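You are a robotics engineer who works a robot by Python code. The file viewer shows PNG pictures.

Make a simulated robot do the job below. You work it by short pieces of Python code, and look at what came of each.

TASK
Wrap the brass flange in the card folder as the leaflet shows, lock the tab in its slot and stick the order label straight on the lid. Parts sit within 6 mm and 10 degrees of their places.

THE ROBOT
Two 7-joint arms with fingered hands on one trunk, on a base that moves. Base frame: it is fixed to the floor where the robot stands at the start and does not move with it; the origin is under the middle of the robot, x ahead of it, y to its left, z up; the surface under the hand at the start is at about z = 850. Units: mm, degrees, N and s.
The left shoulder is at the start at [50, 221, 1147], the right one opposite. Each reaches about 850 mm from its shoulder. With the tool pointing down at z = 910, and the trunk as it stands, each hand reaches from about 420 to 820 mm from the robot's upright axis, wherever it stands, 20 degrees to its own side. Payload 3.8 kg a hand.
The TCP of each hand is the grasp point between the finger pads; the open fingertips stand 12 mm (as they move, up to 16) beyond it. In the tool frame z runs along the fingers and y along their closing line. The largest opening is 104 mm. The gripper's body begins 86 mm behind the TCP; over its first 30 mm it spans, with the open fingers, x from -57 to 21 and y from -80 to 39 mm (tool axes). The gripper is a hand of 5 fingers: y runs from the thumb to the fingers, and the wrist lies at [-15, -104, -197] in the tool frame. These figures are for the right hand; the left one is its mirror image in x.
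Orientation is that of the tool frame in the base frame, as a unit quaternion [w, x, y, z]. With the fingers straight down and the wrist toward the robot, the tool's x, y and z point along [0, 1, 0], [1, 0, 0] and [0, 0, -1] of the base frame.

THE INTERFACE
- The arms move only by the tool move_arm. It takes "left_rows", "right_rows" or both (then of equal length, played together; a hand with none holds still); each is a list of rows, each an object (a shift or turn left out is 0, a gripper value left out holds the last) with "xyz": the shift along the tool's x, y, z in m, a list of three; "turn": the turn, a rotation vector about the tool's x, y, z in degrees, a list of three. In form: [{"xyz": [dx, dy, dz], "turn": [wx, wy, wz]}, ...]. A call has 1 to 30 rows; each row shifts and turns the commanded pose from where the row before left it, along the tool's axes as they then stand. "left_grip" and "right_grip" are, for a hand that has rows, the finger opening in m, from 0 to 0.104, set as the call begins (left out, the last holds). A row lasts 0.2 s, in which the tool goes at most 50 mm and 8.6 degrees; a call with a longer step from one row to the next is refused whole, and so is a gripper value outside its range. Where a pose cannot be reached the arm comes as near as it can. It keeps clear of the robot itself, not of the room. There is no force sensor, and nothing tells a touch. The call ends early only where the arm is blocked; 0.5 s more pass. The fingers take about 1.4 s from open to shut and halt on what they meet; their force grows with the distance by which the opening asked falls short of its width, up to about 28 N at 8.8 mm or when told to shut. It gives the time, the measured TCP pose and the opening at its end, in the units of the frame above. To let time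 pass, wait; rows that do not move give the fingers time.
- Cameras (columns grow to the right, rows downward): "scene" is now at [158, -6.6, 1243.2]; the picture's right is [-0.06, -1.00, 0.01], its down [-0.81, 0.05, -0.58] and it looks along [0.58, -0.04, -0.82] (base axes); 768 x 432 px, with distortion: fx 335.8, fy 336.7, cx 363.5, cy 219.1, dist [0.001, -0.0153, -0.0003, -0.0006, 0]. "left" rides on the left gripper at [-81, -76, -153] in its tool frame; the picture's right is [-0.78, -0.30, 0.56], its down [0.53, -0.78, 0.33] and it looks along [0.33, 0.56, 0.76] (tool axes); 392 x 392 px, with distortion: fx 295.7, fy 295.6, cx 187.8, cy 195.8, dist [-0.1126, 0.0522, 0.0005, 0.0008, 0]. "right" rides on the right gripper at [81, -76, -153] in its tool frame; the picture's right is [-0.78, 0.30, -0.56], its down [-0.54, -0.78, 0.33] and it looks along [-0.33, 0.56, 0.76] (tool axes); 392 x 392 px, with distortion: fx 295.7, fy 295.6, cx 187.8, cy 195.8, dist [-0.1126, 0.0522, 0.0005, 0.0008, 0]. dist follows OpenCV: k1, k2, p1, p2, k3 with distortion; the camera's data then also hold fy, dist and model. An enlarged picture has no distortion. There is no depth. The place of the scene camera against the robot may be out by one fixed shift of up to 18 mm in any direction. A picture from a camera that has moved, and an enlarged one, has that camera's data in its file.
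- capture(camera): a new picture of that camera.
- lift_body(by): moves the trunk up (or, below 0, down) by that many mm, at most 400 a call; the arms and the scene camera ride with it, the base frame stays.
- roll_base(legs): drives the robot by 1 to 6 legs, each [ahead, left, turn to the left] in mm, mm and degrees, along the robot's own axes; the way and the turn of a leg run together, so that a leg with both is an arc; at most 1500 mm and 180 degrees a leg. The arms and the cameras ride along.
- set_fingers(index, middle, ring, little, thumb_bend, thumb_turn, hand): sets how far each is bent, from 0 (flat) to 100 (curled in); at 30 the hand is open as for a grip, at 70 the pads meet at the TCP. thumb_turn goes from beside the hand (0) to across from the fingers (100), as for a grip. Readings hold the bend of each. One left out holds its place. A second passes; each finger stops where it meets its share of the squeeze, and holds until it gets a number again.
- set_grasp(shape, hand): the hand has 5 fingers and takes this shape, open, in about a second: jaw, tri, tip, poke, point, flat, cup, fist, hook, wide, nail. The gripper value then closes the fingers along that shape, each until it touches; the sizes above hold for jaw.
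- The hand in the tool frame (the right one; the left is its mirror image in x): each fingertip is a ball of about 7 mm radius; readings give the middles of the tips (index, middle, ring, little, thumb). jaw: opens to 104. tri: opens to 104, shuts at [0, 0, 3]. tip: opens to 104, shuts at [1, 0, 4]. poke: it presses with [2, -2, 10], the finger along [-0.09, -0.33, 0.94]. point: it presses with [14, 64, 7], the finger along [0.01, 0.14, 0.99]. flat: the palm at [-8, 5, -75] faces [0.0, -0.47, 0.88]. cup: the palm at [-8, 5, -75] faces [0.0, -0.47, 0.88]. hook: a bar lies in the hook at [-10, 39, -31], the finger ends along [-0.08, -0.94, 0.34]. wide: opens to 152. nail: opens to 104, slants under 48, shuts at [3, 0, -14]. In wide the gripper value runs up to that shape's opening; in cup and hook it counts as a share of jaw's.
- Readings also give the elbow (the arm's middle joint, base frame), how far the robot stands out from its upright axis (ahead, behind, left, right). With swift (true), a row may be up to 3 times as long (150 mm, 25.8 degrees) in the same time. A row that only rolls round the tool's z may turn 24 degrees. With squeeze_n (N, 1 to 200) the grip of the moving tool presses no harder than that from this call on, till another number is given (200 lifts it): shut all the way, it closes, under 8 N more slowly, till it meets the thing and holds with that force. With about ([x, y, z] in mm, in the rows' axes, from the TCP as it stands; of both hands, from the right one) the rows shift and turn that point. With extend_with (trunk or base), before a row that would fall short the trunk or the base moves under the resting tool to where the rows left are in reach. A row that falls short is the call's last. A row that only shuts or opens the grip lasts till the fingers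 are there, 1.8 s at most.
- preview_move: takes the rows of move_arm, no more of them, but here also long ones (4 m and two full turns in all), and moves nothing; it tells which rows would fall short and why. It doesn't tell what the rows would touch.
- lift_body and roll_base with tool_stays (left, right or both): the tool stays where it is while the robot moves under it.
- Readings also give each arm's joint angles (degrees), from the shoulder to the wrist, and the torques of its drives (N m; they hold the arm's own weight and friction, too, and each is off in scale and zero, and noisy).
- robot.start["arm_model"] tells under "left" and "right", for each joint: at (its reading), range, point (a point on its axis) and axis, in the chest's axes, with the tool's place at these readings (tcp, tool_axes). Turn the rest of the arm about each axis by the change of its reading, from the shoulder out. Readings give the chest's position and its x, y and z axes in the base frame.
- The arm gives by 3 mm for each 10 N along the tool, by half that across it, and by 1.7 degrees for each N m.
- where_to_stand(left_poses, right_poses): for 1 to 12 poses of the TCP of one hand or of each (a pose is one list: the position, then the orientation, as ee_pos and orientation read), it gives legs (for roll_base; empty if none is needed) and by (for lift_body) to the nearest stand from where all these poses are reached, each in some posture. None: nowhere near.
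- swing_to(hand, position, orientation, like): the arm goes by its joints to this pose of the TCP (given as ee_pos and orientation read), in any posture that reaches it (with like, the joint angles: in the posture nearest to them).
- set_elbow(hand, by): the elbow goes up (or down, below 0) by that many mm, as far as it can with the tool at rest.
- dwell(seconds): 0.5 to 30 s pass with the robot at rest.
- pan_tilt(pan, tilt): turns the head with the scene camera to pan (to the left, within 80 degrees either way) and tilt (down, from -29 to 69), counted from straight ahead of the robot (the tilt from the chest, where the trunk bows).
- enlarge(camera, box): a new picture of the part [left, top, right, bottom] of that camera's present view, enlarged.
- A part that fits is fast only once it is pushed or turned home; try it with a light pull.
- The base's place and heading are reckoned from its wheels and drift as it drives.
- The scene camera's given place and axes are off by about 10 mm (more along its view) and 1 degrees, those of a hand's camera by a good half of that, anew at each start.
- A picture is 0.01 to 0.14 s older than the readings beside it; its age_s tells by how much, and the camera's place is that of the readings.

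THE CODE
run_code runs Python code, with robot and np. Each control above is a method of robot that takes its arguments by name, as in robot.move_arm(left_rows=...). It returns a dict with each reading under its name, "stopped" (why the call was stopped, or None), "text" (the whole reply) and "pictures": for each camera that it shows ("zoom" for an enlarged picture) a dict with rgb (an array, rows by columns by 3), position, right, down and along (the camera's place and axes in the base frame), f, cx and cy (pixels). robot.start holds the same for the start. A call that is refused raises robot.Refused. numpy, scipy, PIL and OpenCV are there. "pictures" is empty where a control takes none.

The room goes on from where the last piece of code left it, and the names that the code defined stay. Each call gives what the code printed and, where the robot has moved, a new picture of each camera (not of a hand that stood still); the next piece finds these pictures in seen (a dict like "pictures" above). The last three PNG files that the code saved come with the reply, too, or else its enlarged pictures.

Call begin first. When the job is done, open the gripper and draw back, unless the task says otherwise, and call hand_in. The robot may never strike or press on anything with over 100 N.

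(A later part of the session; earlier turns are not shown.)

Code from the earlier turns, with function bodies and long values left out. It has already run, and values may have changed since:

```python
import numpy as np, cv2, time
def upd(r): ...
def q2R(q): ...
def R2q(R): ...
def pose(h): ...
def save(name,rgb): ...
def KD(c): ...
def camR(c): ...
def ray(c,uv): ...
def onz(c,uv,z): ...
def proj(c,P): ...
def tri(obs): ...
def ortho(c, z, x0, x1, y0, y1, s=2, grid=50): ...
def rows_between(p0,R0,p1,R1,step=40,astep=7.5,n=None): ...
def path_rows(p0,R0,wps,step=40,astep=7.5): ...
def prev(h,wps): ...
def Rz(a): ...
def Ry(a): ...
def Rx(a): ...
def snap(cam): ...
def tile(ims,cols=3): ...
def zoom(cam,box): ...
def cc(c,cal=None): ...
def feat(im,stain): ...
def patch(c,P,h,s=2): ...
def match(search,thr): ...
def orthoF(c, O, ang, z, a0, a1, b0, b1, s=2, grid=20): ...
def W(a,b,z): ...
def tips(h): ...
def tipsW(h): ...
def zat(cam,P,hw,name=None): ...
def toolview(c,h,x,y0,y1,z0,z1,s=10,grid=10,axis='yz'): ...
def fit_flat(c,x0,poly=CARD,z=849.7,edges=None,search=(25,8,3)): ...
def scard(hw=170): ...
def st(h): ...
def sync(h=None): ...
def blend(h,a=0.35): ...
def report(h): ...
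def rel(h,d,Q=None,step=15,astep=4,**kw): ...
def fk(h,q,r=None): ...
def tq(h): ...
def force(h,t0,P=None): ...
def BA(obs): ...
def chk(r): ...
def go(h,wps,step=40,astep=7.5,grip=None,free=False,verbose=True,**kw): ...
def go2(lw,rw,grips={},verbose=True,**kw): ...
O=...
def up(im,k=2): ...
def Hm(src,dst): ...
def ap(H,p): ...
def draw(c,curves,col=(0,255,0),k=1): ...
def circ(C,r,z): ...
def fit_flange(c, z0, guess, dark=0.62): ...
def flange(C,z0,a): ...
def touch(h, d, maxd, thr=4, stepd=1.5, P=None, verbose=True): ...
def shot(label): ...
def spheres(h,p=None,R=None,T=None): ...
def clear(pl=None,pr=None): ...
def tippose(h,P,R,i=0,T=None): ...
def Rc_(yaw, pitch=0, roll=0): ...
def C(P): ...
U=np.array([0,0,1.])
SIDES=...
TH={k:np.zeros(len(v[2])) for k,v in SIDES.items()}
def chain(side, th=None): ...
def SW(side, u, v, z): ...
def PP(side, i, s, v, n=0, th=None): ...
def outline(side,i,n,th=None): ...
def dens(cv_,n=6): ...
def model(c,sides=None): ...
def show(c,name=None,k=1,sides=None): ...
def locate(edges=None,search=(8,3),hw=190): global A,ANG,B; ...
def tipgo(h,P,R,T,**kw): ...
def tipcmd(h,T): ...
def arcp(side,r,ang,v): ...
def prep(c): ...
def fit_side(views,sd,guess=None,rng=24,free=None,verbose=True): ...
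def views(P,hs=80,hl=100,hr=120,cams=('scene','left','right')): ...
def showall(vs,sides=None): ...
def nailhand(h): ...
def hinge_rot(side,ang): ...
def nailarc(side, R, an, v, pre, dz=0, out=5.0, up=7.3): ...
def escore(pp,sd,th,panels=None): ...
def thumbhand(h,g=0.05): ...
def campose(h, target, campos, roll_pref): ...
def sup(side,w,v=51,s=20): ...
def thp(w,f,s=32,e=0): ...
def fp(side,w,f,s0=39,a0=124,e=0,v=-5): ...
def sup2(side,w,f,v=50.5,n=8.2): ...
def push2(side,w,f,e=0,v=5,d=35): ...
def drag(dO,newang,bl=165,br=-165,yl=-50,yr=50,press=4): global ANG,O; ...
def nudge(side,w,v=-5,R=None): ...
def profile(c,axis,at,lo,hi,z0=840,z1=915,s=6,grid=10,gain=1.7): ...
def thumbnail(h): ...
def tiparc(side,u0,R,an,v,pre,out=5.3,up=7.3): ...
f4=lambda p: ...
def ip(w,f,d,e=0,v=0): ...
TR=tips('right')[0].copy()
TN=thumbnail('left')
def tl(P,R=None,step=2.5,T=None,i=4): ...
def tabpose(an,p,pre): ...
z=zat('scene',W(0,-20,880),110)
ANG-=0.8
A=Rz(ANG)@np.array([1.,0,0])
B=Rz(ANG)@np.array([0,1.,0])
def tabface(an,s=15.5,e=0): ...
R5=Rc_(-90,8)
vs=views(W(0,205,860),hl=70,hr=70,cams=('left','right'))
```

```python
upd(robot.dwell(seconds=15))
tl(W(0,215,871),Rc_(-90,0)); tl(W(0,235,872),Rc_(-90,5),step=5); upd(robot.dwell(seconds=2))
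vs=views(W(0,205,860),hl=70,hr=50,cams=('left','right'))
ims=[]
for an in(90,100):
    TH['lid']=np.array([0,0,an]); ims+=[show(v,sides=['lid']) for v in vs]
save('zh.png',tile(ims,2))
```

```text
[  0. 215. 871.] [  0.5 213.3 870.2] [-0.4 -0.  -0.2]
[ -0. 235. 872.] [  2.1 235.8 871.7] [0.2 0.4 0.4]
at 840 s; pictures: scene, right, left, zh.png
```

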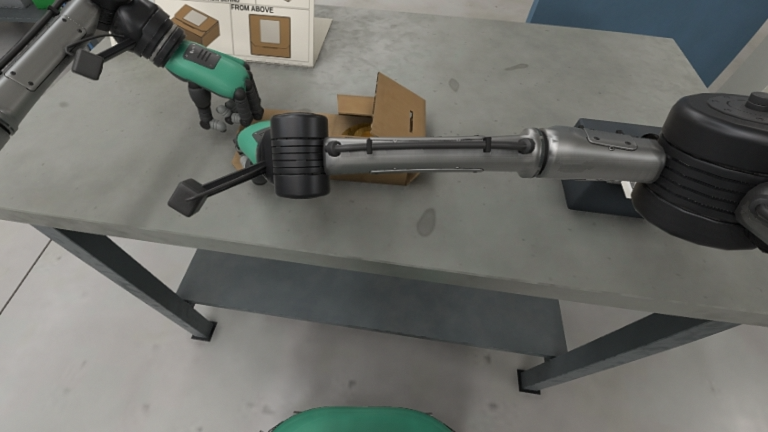

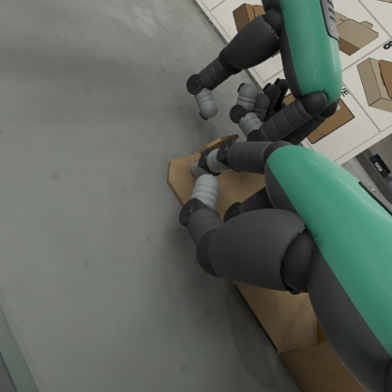

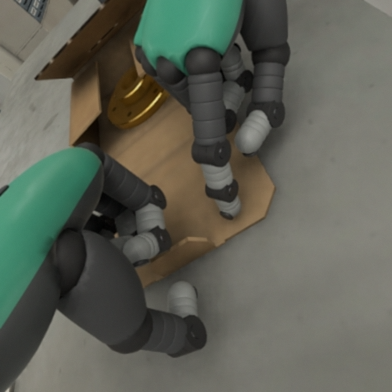

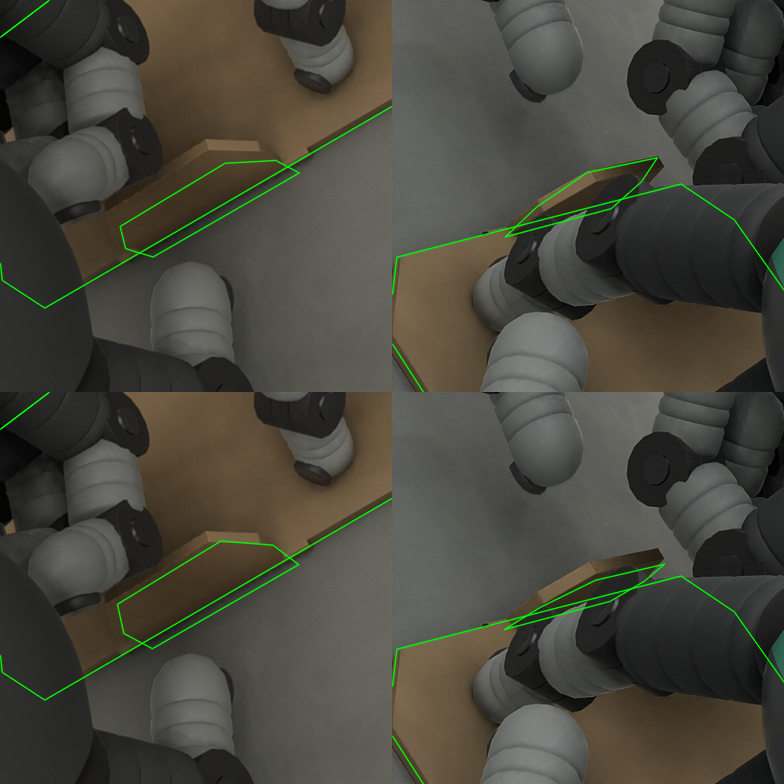

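```python
TH['lid']=np.array([0,0,95.])
def boxclear(sp,lo=(-72.5,-80,850),hi=(72.5,60,897)):
    Cc=np.array([C(s[:3]) for s in sp]); lo=np.array(lo); hi=np.array(hi)
    return round((np.linalg.norm(np.maximum(0,np.maximum(lo-Cc,Cc-hi)),axis=1)-sp[:,3]).min(),1)
def panelclear(sp,side,i,th):
    pts,ab=chain(side,th); L,w,_=SIDES[side][2][i]; a=np.radians(ab[i]); e=SIDES[side][0]
    Cc=np.array([C(s[:3]) for s in sp]); u=Cc[:,0]*e[0]+Cc[:,1]*e[1]-pts[i][0]; v=Cc[:,0]*abs(e[1])+Cc[:,1]*abs(e[0]); z=Cc[:,2]-pts[i][1]
    s=u*np.cos(a)+z*np.sin(a); n=-u*np.sin(a)+z*np.cos(a)
    d=np.sqrt(np.maximum(0,np.maximum(-s,s-L))**2+np.maximum(0,abs(v)-w)**2+n**2)-1-sp[:,3]
    return round(d.min(),1)
tl(W(0,262,900),Rc_(-90,5),step=15)
for yaw,pit in[(10,15),(20,15),(30,10),(30,20)]:
    Rp=tippose('right',W(-61,92,859),Rc_(yaw,pit),T=TR); sp=spheres('right',*Rp)
    L45=tippose('left',tiparc('lid',111.5,96,45,-40,0),Rc_(-90,20),T=TN)
    print(yaw,pit,boxclear(sp),panelclear(sp,'lid',1,[0,102,95]),clear(L45,Rp)[0],prev('right',[(Rp[0]+U*30,Rp[1]),Rp])['text'][:60])
```

```text
[  0. 262. 900.] [  0.8 260.4 900.4] [ 1.1 -0.5 -0.3]
10 15 7.8 8.9 72.1 every row is in reach
right fingertips at the last pose, as 
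20 15 -4.1 8.7 74.6 every row is in reach
right fingertips at the last pose, as 
30 10 -9.0 8.5 71.4 every row is in reach
right fingertips at the last pose, as 
30 20 -9.0 8.5 81.0 every row is in reach
right fingertips at the last pose, as
at 841 s; pictures: scene, right, left
```

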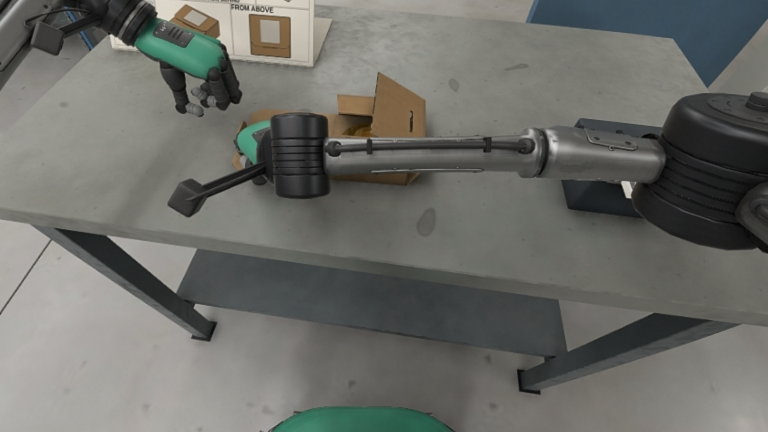

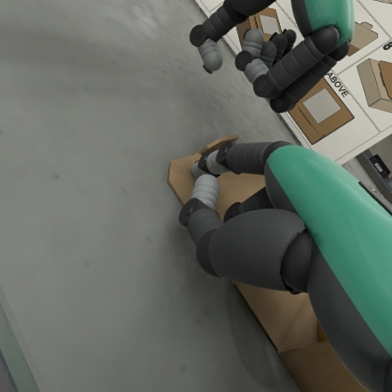

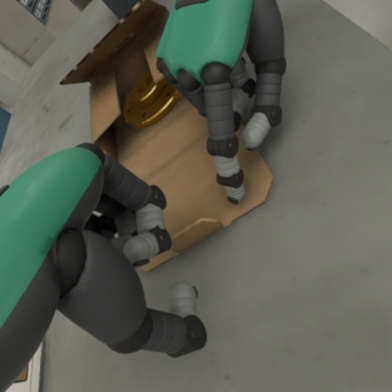

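```python
rel('right',U*20,step=5,verbose=False)
go('right',[tippose('right',W(-60,170,960),Rc_(30,10),T=TR),tippose('right',W(-120,-60,1000),Rc_(30,10),T=TR),tippose('right',W(-110,-150,1000),Rc_(30,10),T=TR)],step=30,free=True)
z=locate(edges=[1,2,3,10,11,12,13,14,20],search=(5,2)); print(O,ANG); show(z,'zs.png')
z=zat('scene',W(0,205,860),40); save('pf.png',profile(z,'a',-22,-240,-170,z0=840,z1=890,s=10,grid=5)); show(z,'zt.png',sides=['lid'])
```

```text
SHORT: right hand out of reach, approached as far as the arm can: row 11 (row 11: joint 4 at its end (1 is at the shoulder); short by 5.0 mm and 0.0 degrees)
right at [ 319.5 -135.3  978.2] err [ 17.8 143.6 -11.1] ang [ 0.   0.1 -0. ] q [86.5, 51.7, -78.8, 143.9, 44.5, -78.0, 68.5]
Traceback (most recent call last):
  File "code134", line 3, in <module>
    go('right',[tippose('right',W(-60,170,960),Rc_(30,10),T=TR),tippose('right',W(-120,-60,1000),Rc_(30,10),T=TR),tippose('right',W(-110,-150,1000),Rc_(30,10),T=TR)],step=30,free=True)
    ~~^^^^^^^^^^^^^^^^^^^^^^^^^^^^^^^^^^^^^^^^^^^^^^^^^^^^^^^^^^^^^^^^^^^^^^^^^^^^^^^^^^^^^^^^^^^^^^^^^^^^^^^^^^^^^^^^^^^^^^^^^^^^^^^^^^^^^^^^^^^^^^^^^^^^^^^^^^^^^^^^^^^^^^^^^^^^^^^^^^
  File "code23", line 19, in go
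    if r['stopped'] or np.linalg.norm(pose(h)[0]-p1)>20: sync(h); raise RuntimeError('stopped: '+str(r['stopped']))
                                                                  ^^^^^^^^^^^^^^^^^^^^^^^^^^^^^^^^^^^^^^^^^^^^^^^^^
RuntimeError: stopped: right hand out of reach, approached as far as the arm can: row 11 (row 11: joint 4 at its end (1 is at the shoulder); short by 5.0 mm and 0.0 degrees)
at 845 s; pictures: scene, right
```

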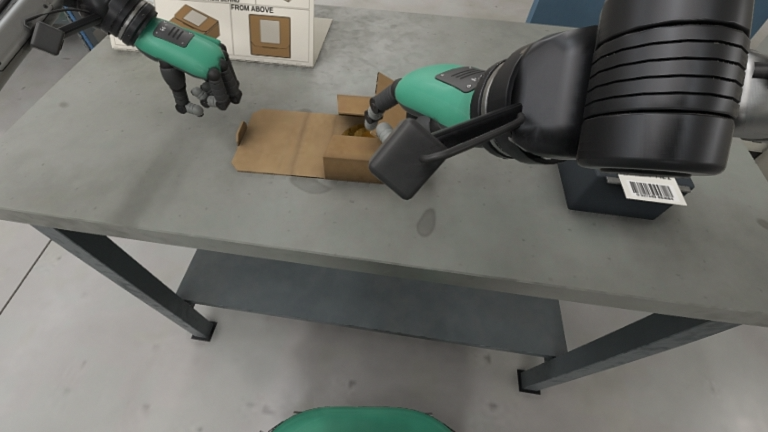

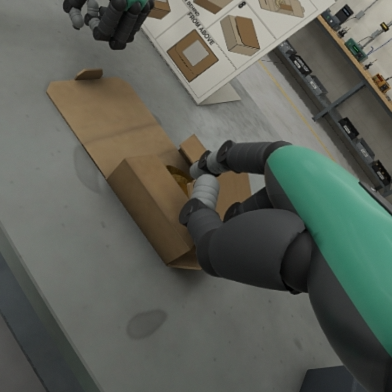

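```python
z=locate(edges=[1,2,3,10,11,12,13,14,20],search=(5,2)); print(O,ANG); show(z,'zs.png')
z=zat('scene',W(0,205,860),40); save('pf.png',profile(z,'a',-22,-240,-170,z0=840,z1=890,s=10,grid=5)); show(z,'zt.png',sides=['lid'])
Rp=tippose('right',W(-61,92,859),Rc_(3,12),T=TR); sp=spheres('right',*Rp); print(boxclear(sp))
print(prev('right',[tippose('right',W(-80,92,960),Rc_(10,12),T=TR),(Rp[0]+U*30,Rp[1]),Rp])['text'])
```

```text
fit [ 475.32 -101.39   -4.94] n 70 / 81 med 0.20729882122068272
[ 475.32 -101.39  849.3 ] -4.940149709081274
14.5
every row is in reach
right fingertips at the last pose, as now bent (base frame): [[423.0, -4.0, 860.0], [342.0, -24.0, 901.0], [338.0, -40.0, 905.0], [336.0, -52.0, 910.0], [385.0, 0.0, 879.0]]
at 845 s; pictures: scene, zs.png, pf.png, zt.png
```

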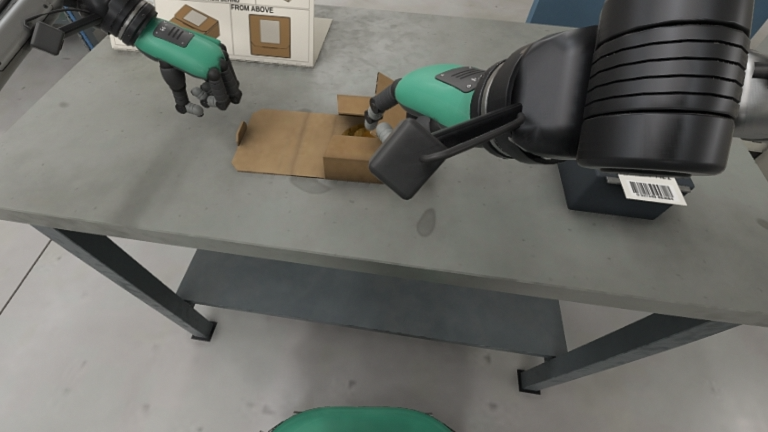

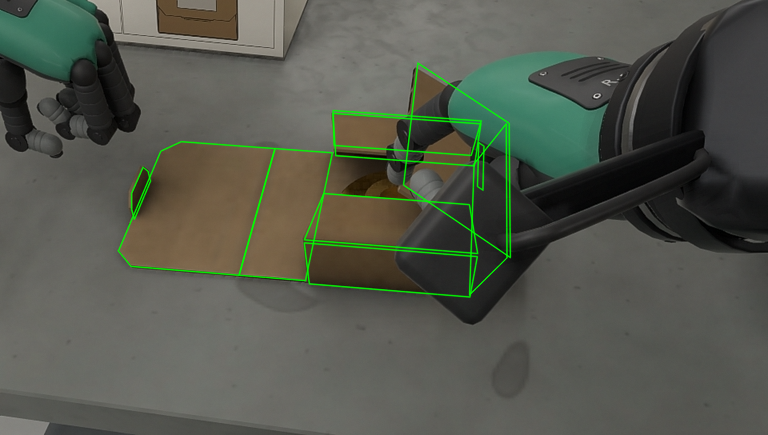

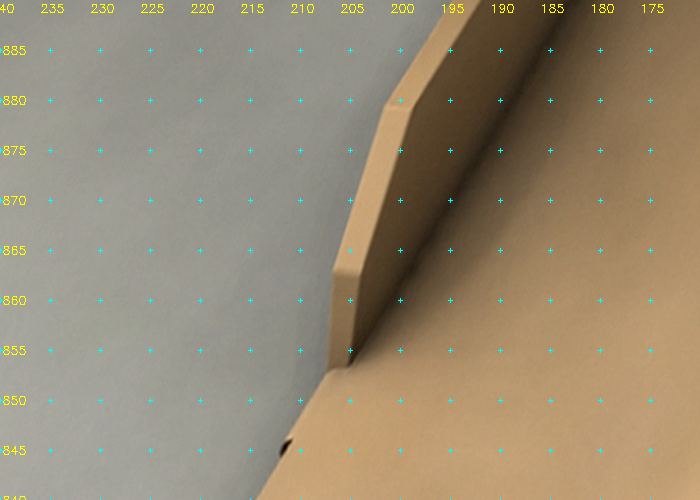

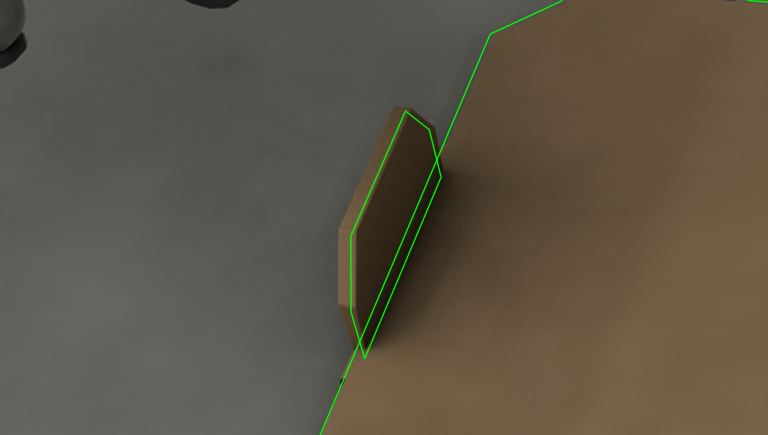

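```python
RPin=Rc_(3,12)
go('right',[tippose('right',W(-80,92,960),Rc_(10,12),T=TR),tippose('right',W(-61,92,875),RPin,T=TR)],step=25,astep=5,free=True)
print(np.round(C(tipsW('right')[0]),1)); t0r=tq('right')
tipgo('right',W(-61,92,860),RPin,TR,step=8,verbose=False); tipgo('right',W(-60,92,848.5),RPin,TR,step=3)
print('pin',np.round(C(tipsW('right')[0]),1),np.round(force('right',t0r,tipsW('right')[0]),1))
RLn=Rc_(-90)
wps=[tippose('left',W(-42,240,905),RLn,T=TN),tippose('left',W(-42,222,895),RLn,T=TN),tippose('left',W(-42,218,866),RLn,T=TN)]
for w in wps: 
    sp=spheres('left',*w); print(clear(w,None)[0],panelclear(sp[:-8],'lid',2,[0,0,94]))
go('left',wps[:2],step=20,astep=5,free=True)
vs=views(W(-20,200,860),hl=110,hr=110,cams=('left','right')); showall(vs,['lid'])
```

```text
right at [361.  -15.7 863.9] err [0.2 0.6 1.7] ang [-0.1  0.1  0.3] q [79.0, 11.6, -95.6, 111.9, 21.3, -99.0, 99.9]
[-60.8  92.4 876.4]
right at [361.4 -14.7 841. ] err [-0.4  1.7  5.3] ang [ 0.2 -1.3  0.2] q [77.0, 11.4, -98.0, 110.2, 17.5, -97.1, 101.4]
pin [-58.3  92.4 856.1] [-1.3 -0.5  8.1]
86.8 39.5
67.8 32.9
54.1 13.7
left at [451.5  92.2 880. ] err [ 0.6 -1.6 -0.1] ang [0.1 0.2 0. ] q [57.5, 42.0, -40.7, 82.1, 92.7, -89.8, -67.3]
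at 851 s; pictures: scene, right, left, zh.png
```

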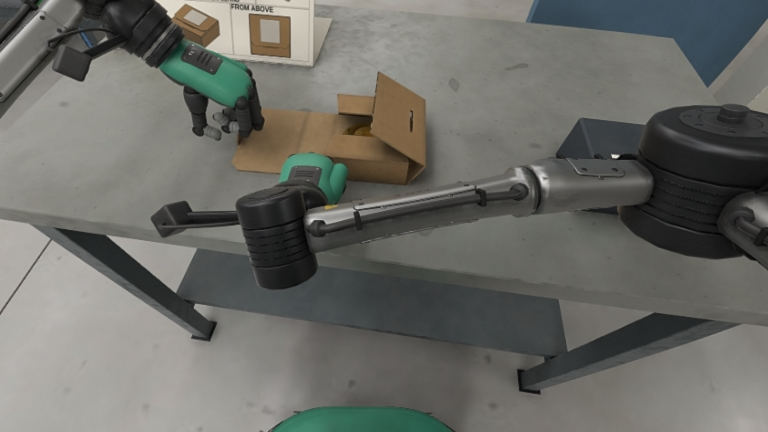

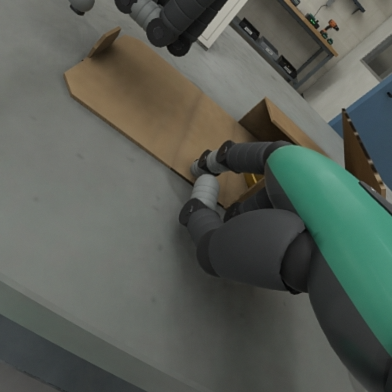

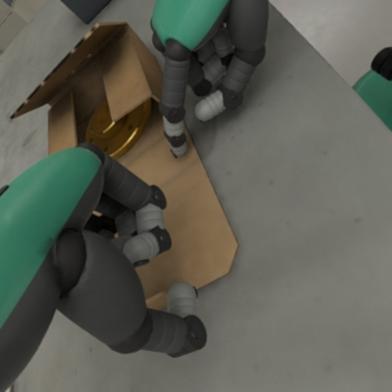

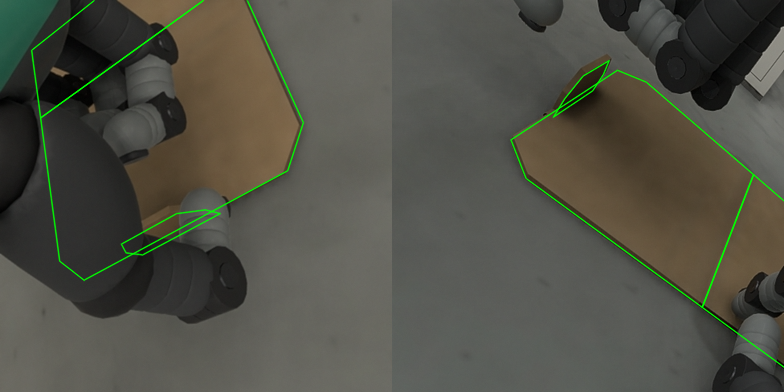

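```python
V=-45
tipgo('left',W(V,218,866),RLn,TN,step=8,free=True); t0=tq('left')
tl(W(V,218,856.4))
for b in(214,211,208): tl(W(V,b,856.4))
for an in(0,2,4,7,10,14,18): tl(tiparc('lid',111.5,95.5,an,V,4.5),step=3)
vs=views(W(-20,190,870),hl=110,hr=110,cams=('left','right')); TH['lid']=np.array([0,18,94.]); showall(vs,['lid'])
```

```text
left at [446.3  90.5 849.9] err [-1.3  0.4 -1.2] ang [0.1 0.2 0. ] q [55.4, 42.4, -42.7, 81.7, 92.5, -86.4, -69.2]
[-45.  218.  856.4] [-44.6 219.  858.3] [0.3 0.1 2.4]
[-45.  214.  856.4] [-43.6 215.3 857.4] [0.3 1.2 3.7]
[-45.  211.  856.4] [-44.3 211.3 858.9] [1.4 2.7 4. ]
[-45.  208.  856.4] [-44.9 213.6 857.9] [2.1 6.6 3.3]
[-45.  207.8 857.6] [-44.8 213.2 858.2] [3.  6.9 1.5]
[-45.  207.7 860.9] [-44.1 211.6 860.5] [2.6 6.5 0.1]
[-45.  207.6 864.3] [-43.8 213.2 864. ] [ 2.4  5.2 -0.5]
[-45.  207.1 869.2] [-44.4 211.7 869. ] [ 2.4  5.  -0.1]
[-45.  206.3 874.2] [-43.9 211.  873.2] [ 1.9  4.1 -1.5]
[-45.  205.  880.7] [-45.6 209.5 881.2] [1.9 5.4 0.1]
[-45.  203.1 887.1] [-44.6 208.3 886.6] [ 2.8  5.2 -1.5]
at 861 s; pictures: scene, right, left, zh.png
```

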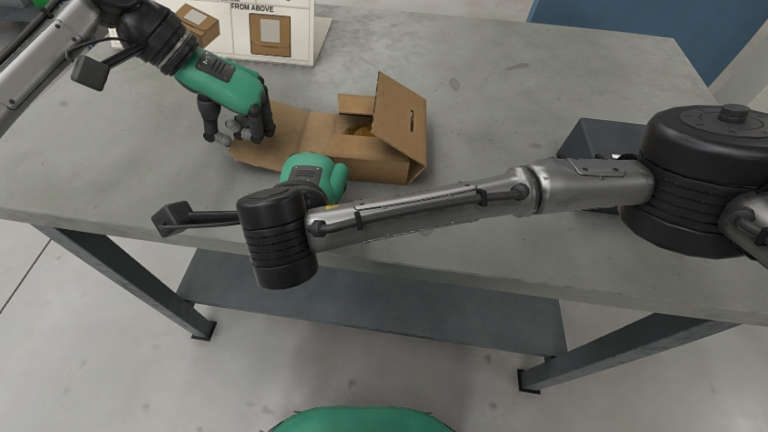

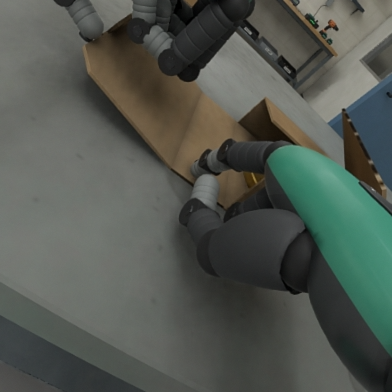

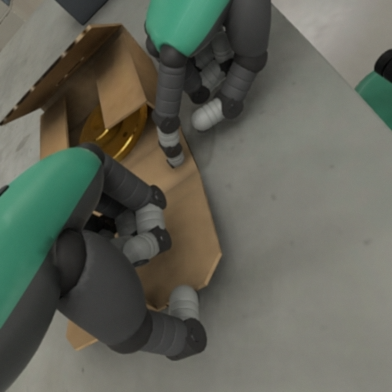

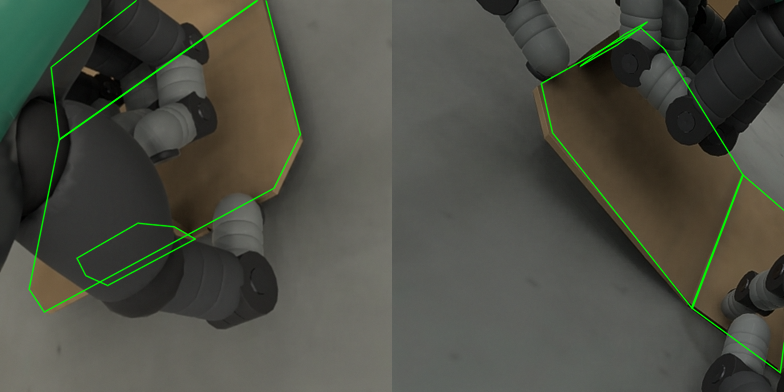

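```python
def lidpose(an,p,pre):
    t=np.radians(an); e=np.array([111.5+95.5*np.cos(t),850.3+95.5*np.sin(t)]); g=np.radians(54-p)
    c=e+9*np.array([np.cos(g),np.sin(g)])+np.array([p/30*1.5,0])
    c=c-pre*np.array([np.cos(t),np.sin(t)*0.4])
    return W(V,c[0],c[1]),Rc_(-90,p)
for an,p in[(22,2),(26,5),(30,9),(34,13),(38,17),(42,21),(46,25),(50,28)]:
    P,R=lidpose(an,p,4.5); tl(P,R,step=3.5)
vs=views(W(-20,160,890),hl=130,hr=130,cams=('left','right')); TH['lid']=np.array([0,50,94.]); showall(vs,['lid'])
```

```text
[-45.  201.5 892.5] [-44.2 207.6 891.7] [2.3 7.7 0.6]
[-45.  199.4 898.2] [-44.5 203.5 898.1] [1.2 7.2 0.9]
[-45.  197.1 903.5] [-43.9 202.7 901.7] [0.8 7.  2.3]
[-45.  194.4 908.6] [-45.1 197.9 907.7] [1.7 7.5 1.3]
[-45.  191.2 913.4] [-45.  195.2 914.4] [2.  7.6 1.7]
[-45.  187.7 917.9] [-45.4 191.1 919.5] [1.8 7.4 3.2]
[-45.  183.8 922.1] [-43.9 186.  924.9] [ 1.1  0.6 -1. ]
[-45.  179.5 926. ] [-43.4 180.3 927.1] [-0.   0.2 -0.7]
at 869 s; pictures: scene, left, zh.png
```

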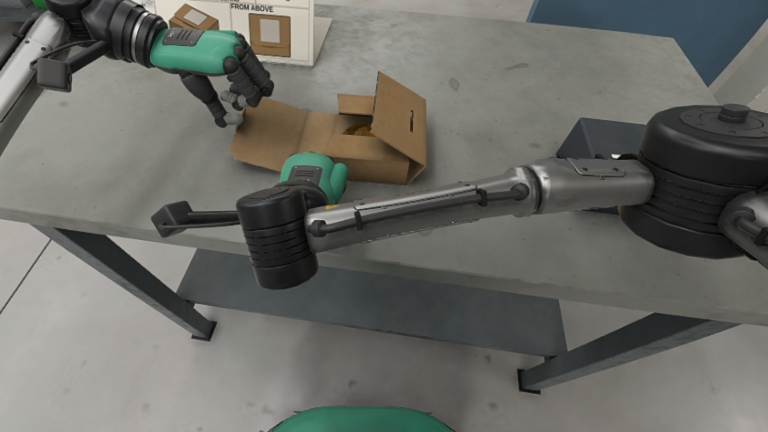

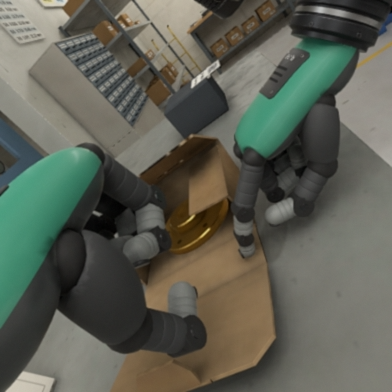

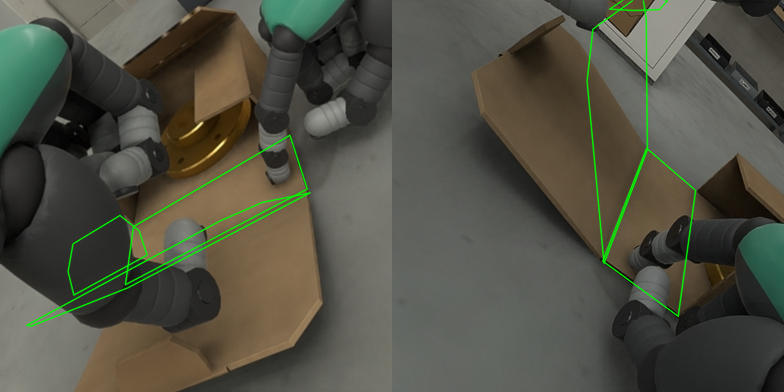

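```python
go('left',[tippose('left',W(V,230,950),Rc_(-90,28),T=TN),tippose('left',W(V,330,930),Rc_(-90,30),T=TN)],step=25,free=True)
upd(robot.set_grasp(shape='point',hand='left')); upd(robot.dwell(seconds=2)); TL=tips('left')[0].copy(); print(tips('left'))
z=zat('scene',W(0,160,870),70); save('pf.png',profile(z,'a',-71.5,-230,-90,z0=840,z1=910,s=6)); TH['lid']=np.array([0,18,94.]); show(z,'zt.png',sides=['lid'])
```

```text
left at [458.3 198.9 934.3] err [1.3 0.7 2.4] ang [ 0.1 -0.   0.1] q [59.2, 42.8, -26.0, 51.6, 114.8, -106.2, -89.3]
[[-13.1  63.7   0.1]
 [ 10.3  -6.9 -56.9]
 [ 25.5 -10.2 -63.6]
 [ 37.3  -9.6 -66.9]
 [-18.1  30.1 -26.8]]
at 876 s; pictures: scene, right, left, pf.png, zt.png
```

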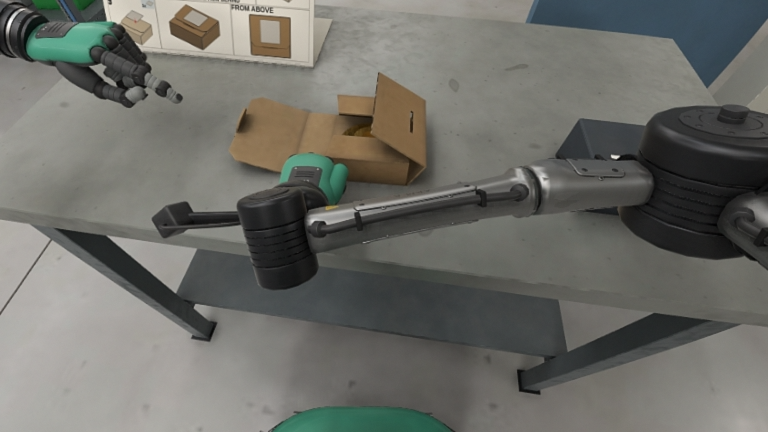

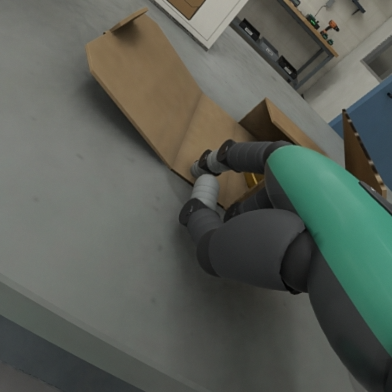

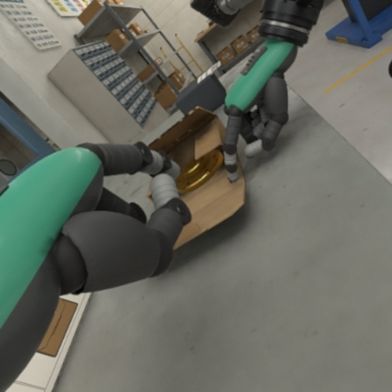

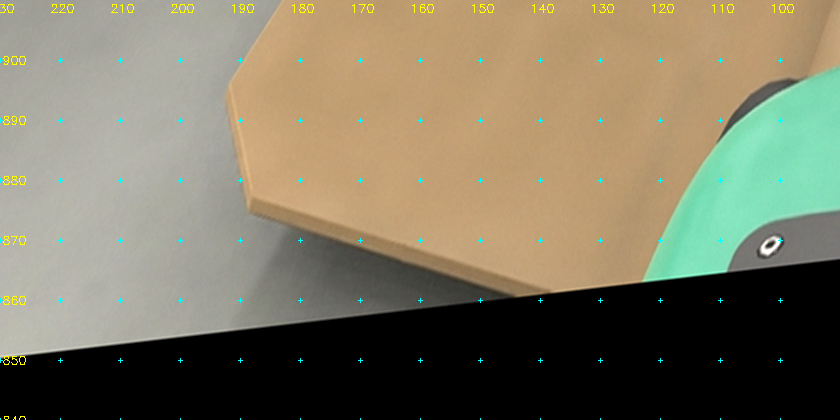

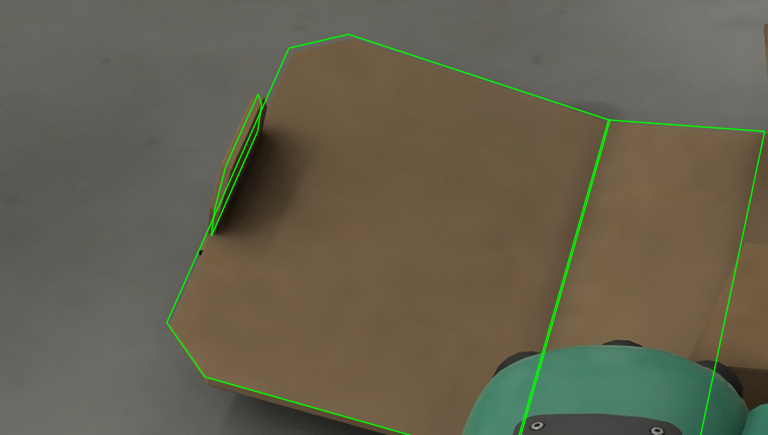

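```python
def ti(P,R,step=3): tl(P,R,step=step,T=TL,i=0)
R32=Rc_(-90,33)
wps=[tippose('left',W(V,235,885),R32,T=TL),tippose('left',W(V,222,866),R32,T=TL)]
print(prev('left',wps+[tippose('left',W(V,202,866),R32,T=TL),tippose('left',W(V,104,938),Rc_(-90,5),T=TL)])['text'])
sp=spheres('left',*wps[1]); print((sp[:,2]-sp[:,3]).min())
go('left',wps,step=15,free=True); t0=tq('left')
for b in(212,207,203): ti(W(V,b,866.5),R32)
def lidedge(an,off=(0.0,-12.0)):
    t=np.radians(an); return W(V,111.5+95.5*np.cos(t)+off[0],851+95.5*np.sin(t)+off[1])
for an in(20,25,30,35,40,45): ti(lidedge(an),R32,step=5)
vs=views(W(-20,160,890),hl=130,hr=130,cams=('left','right')); TH['lid']=np.array([0,45,94.]); showall(vs,['lid'])
```

```text
every row is in reach
left fingertips at the last pose, as now bent (base frame): [[438.0, 6.0, 938.0], [467.0, 79.0, 988.0], [483.0, 81.0, 994.0], [495.0, 80.0, 998.0], [436.0, 42.0, 962.0]]
850.1843946697451
left at [467.4 175.2 830.9] err [ 0.1 -0.6 -0.5] ang [-0.1 -0.   0. ] q [60.5, 32.4, -28.6, 29.9, 108.6, -105.2, -106.8]
[-45.  212.  866.5] [-45.6 211.1 868. ] [-0.6 -0.1  0. ]
[-45.  207.  866.5] [-44.9 206.6 867.7] [-0.3  0.3 -0.1]
[-45.  203.  866.5] [-45.2 205.4 868.1] [-0.3  0.4  0.1]
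[-45.  201.2 871.7] [-46.2 202.8 870.4] [-0.5 -0.3 -0.8]
[-45.  198.1 879.4] [-46.2 200.  878.4] [-0.8  0.  -0.8]
[-45.  194.2 886.8] [-44.4 197.5 886.7] [-1.1  0.2 -1.1]
[-45.  189.7 893.8] [-46.1 191.3 893.9] [-0.6 -0.1 -1.2]
[-45.  184.7 900.4] [-43.8 185.1 899.2] [-1.4 -0.5 -1.7]
[-45.  179.  906.5] [-46.2 180.4 905.4] [-1.2  1.4 -1.5]
at 886 s; pictures: scene, right, left, zh.png
```

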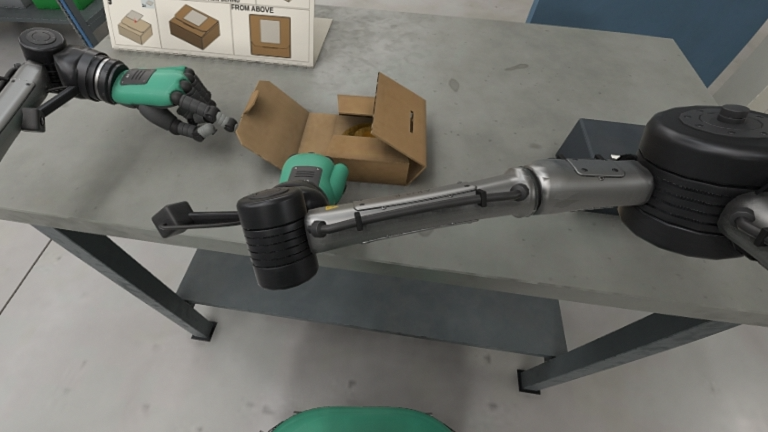

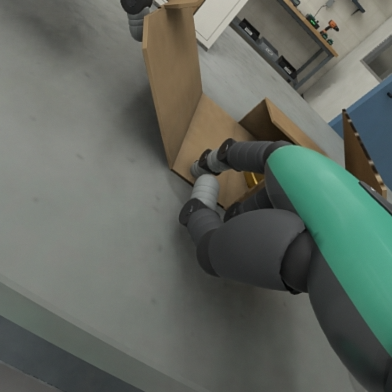

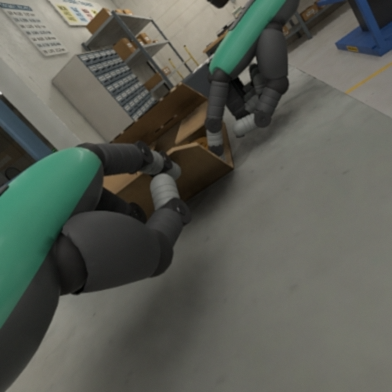

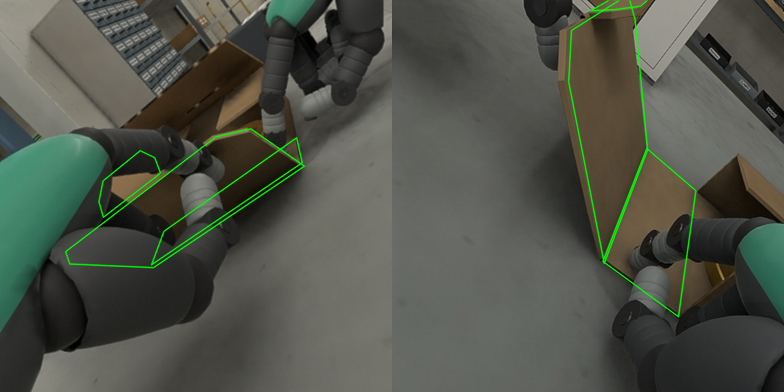

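```python
print(panelclear(spheres('right'),'lid',1,[0,104,94]))
def lidface(an,s,e=1): return PP('lid',1,s,V,-(7.9-e),[0,an,94])
for an,s,p in[(52,87,33),(60,86.5,31),(68,86,29),(76,85.5,26),(84,85,23),(92,84.5,20),(98,84,17),(103,84,15)]:
    w=tippose('left',lidface(an,s),Rc_(-90,p),T=TL); cl=clear(w,None)[0]; print(cl,end=' ')
    if cl<3: break
    ti(lidface(an,s),Rc_(-90,p),step=5)
vs=views(W(-20,110,900),hs=90,hl=130,hr=150); TH['lid']=np.array([0,103,94.]); showall(vs,['lid'])
```

```text
7.2
79.7 [-45.  170.5 915.5] [-44.1 170.3 915. ] [-1.9  0.1 -2.7]
72.9 [-45.  160.7 922.7] [-46.1 161.1 923. ] [-1.1 -0.1 -3. ]
66.3 [-45.  150.1 928.4] [-44.7 150.  927.7] [-1.3  0.6 -1.8]
60.4 [-45.  138.9 932.5] [-45.3 140.4 932.5] [-1.9 -1.  -2.3]
54.7 [-45.  127.2 935. ] [-45.7 130.8 934.1] [-1.8  0.6 -1.2]
50.0 [-45.  115.4 935.9] [-45.6 116.2 936.3] [-2.3 -0.3 -2.5]
43.6 [-45.  106.6 935.3] [-46.6 108.6 934.3] [-2.4  0.5 -1.7]
41.2 [-45.   99.3 934.6] [-46.1 101.9 936.4] [-3.   0.  -1.4]
at 894 s; pictures: scene, right, left, zs0.png, zh.png
```

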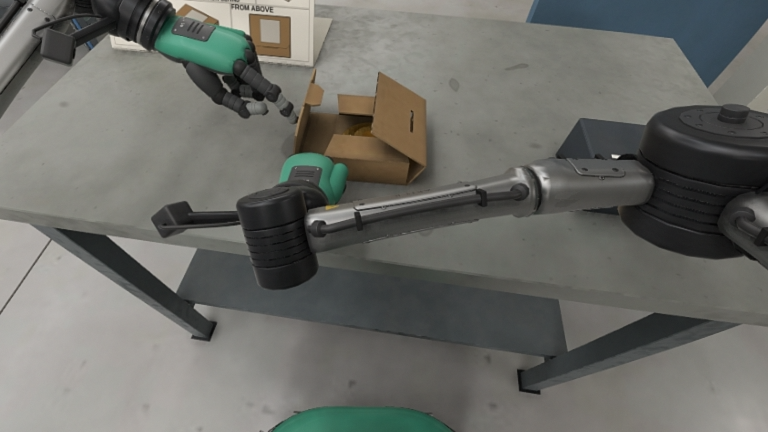

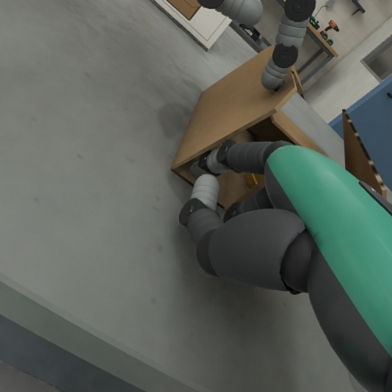

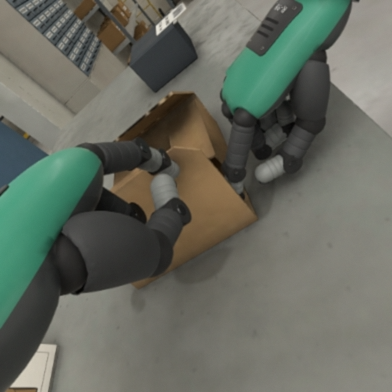

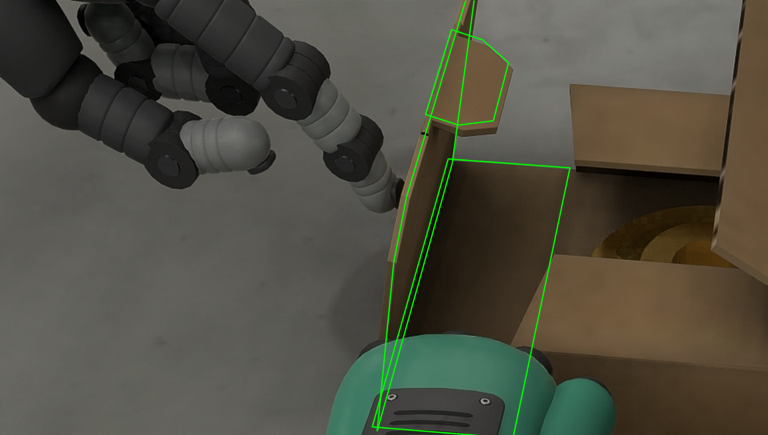

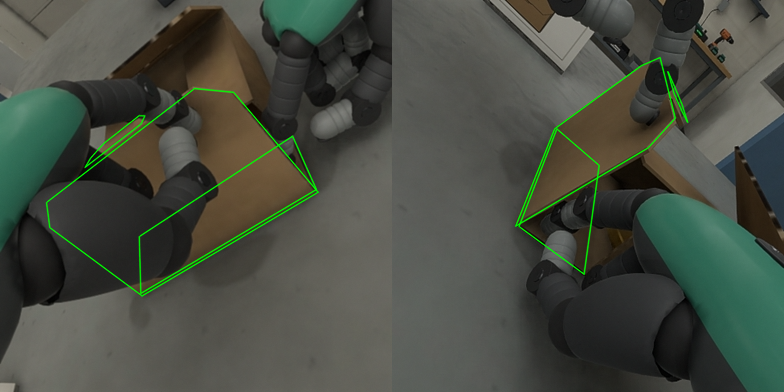

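```python
upd(robot.dwell(seconds=30))
for an in(95,85,75): ti(lidface(an,84),Rc_(-90,15),step=8)
go('left',[tippose('left',W(V,200,940),Rc_(-90,15),T=TL)],step=20,free=True)
upd(robot.dwell(seconds=1))
rel('right',U*18,step=5,verbose=False)
wps=[tippose('right',W(-95,85,885),RPin,T=TR),tippose('right',W(-100,75,960),Rc_(15,10),T=TR),tippose('right',W(-70,30,1000),Rc_(50,10),T=TR),tippose('right',W(-30,-60,1010),Rc_(80,15),T=TR),tippose('right',W(0,-120,990),Rc_(92,15),T=TR)]
print(prev('right',wps)['text'])
for w in wps:
    sp=spheres('right',*w); print(boxclear(sp),panelclear(sp,'lid',1,[0,83,94]),panelclear(sp,'slot',1,[64,82]),clear(None,w)[0])
```

```text
[-45.  111.1 935.5] [-45.9 113.1 935.2] [-2.6 -0.5 -1. ]
[-45.  125.7 934.3] [-45.  126.5 934.5] [-2.5 -1.7 -1.3]
[-45.  139.9 930.6] [-44.9 140.6 930.2] [-2.9 -1.6 -0.8]
left at [466.5 161.8 925.2] err [ 0.4 -0.1  1.6] ang [-0.2 -0.2  0.1] q [59.8, 43.5, -31.8, 65.3, 105.7, -98.6, -80.9]
every row is in reach
right fingertips at the last pose, as now bent (base frame): [[467.0, -224.0, 987.0], [484.0, -304.0, 1026.0], [500.0, -309.0, 1030.0], [512.0, -311.0, 1035.0], [461.0, -259.0, 1006.0]]
27.4 32.9 60.7 127.1
61.7 52.0 55.2 127.7
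93.1 101.0 54.3 171.0
102.7 188.1 77.0 258.4
92.8 241.5 93.8 315.9
at 930 s; pictures: scene, right, left
```

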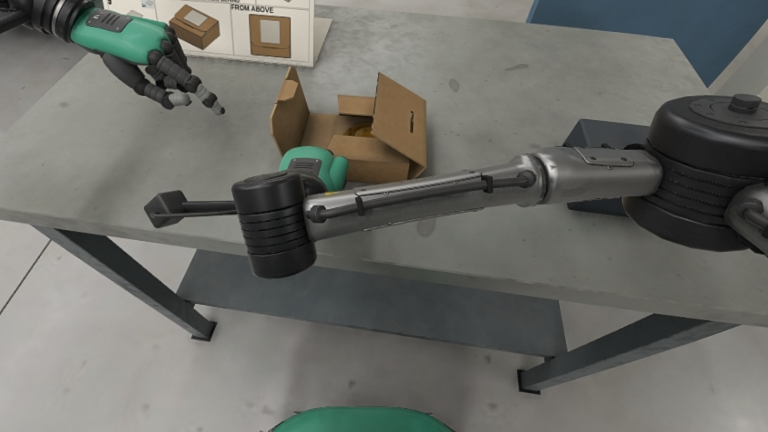

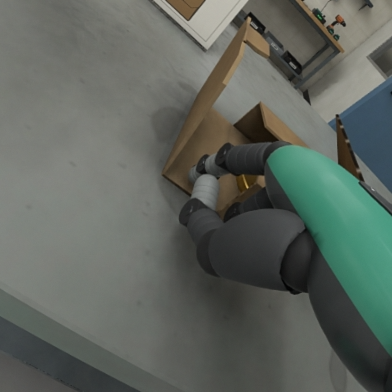

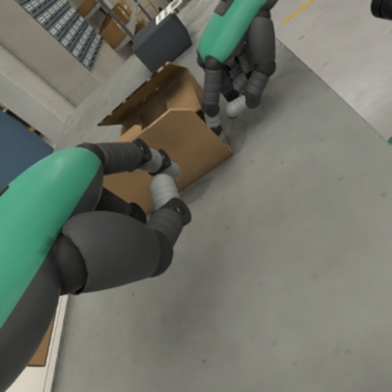

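```python
go('right',wps,step=25,astep=6,free=True)
def side(name='pf.png',P=None,hw=130,lo=-130,hi=100,z1=965,s=4.5):
    z=zat('scene',W(0,20,890) if P is None else P,hw); im=profile(z,'a',-71.5,lo,hi,z0=840,z1=z1,s=s)
    if name: save(name,im)
    return z
z=side(); TH['lid']=np.array([0,82,94.]); show(z,'zs.png')
```

```text
right at [ 476.4 -282.3  972.7] err [ 0.6 -0.2 -1.3] ang [-0.   0.3 -0.1] q [81.6, 53.1, -67.9, 79.6, 125.7, -73.8, -67.1]
at 935 s; pictures: scene, right, pf.png, zs.png
```

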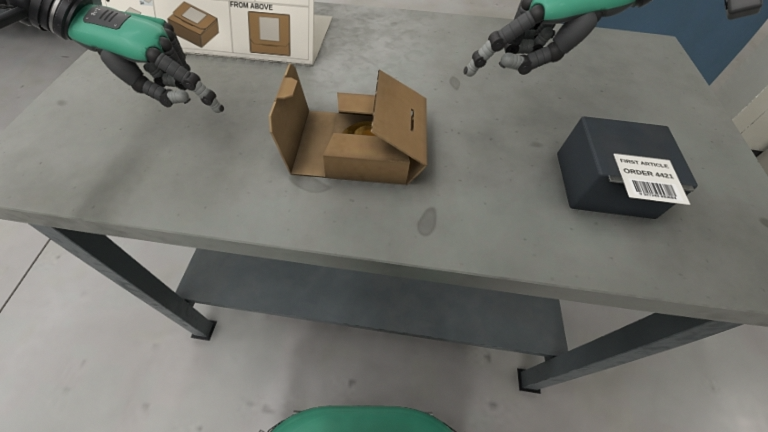

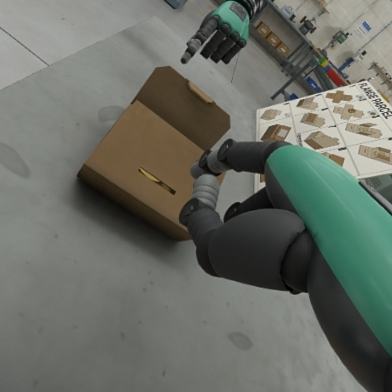

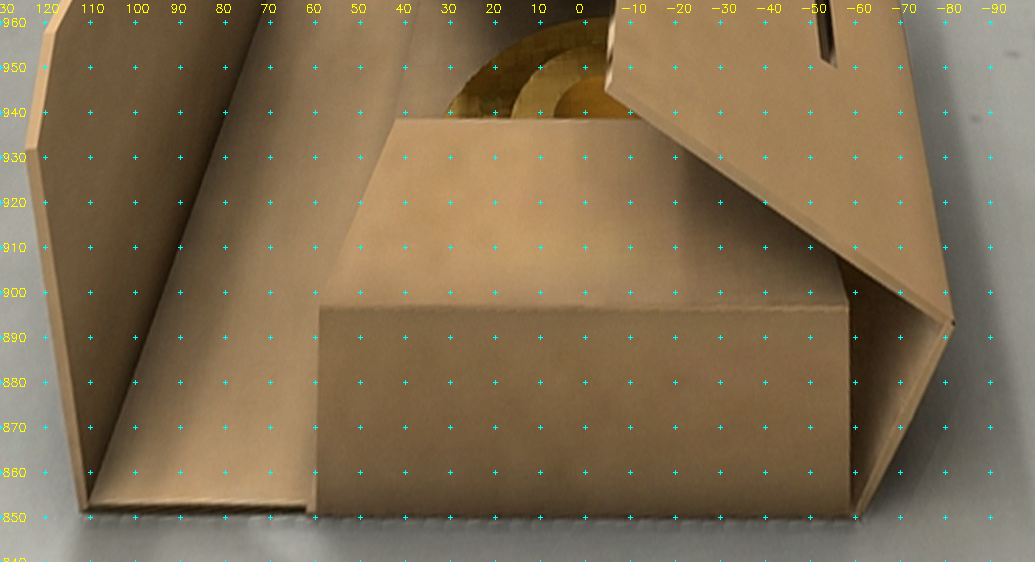

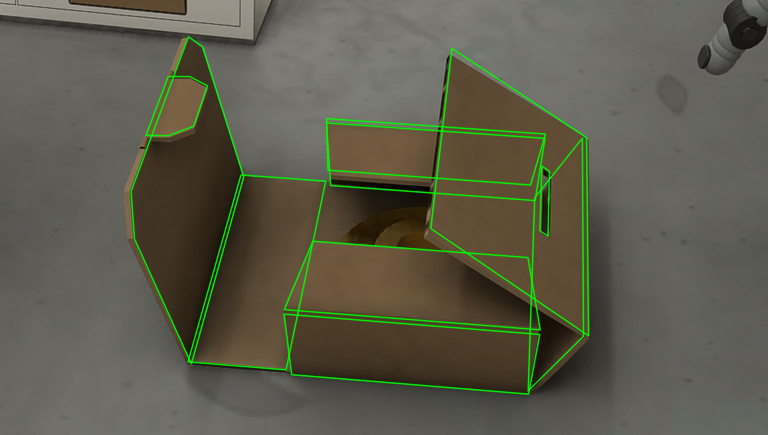

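```python
RP=Rc_(92,15); TR=tips('right')[0].copy()
go('right',[ip(64,82,46,30),ip(64,82,46,4)],step=15,free=True); t0r=tq('right')
def tr(w,step=4):
    go('right',[w],step=step,verbose=False); P=tipsW('right')[0]
    print('R',np.round(C(tipcmd('right',TR)),1),np.round(C(P),1),np.round(force('right',t0r,P),1))
for w,f,e in[(66,84,-1),(71,87,-2),(76,90,-2.5),(80,93,-3),(83,95,-3.5),(84,96,-6),(84.5,95.5,-9)]: tr(ip(w,f,46,e))
z=side()
```

```text
right at [ 481.3 -209.2  914.5] err [-0.4  0.6  0.5] ang [-0.   0.3 -0.1] q [75.8, 44.3, -70.0, 78.2, 120.3, -64.6, -66.2]
R [ -0.  -43.1 923.6] [  0.5 -40.9 922.3] [-0.2 -0.3  0.6]
R [  0.  -35.1 918.9] [ -0.1 -33.  920.1] [-0.1 -0.4  0.2]
R [  0.  -28.2 913.8] [  0.3 -26.  915. ] [-0.3 -0.5  0.6]
R [  0.  -23.1 908.6] [  1.3 -20.9 911. ] [ 0.1 -0.5  0.5]
R [  0.  -19.9 904.5] [  0.6 -17.6 905.8] [ 0.  -0.8  1.2]
R [ -0.  -18.9 900.4] [  1.2 -14.6 904.2] [ 0.  -2.4  3.2]
R [ -0.  -18.5 897.5] [  0.6 -14.1 903.3] [-0.2 -1.   4.6]
at 943 s; pictures: scene, right, pf.png
```

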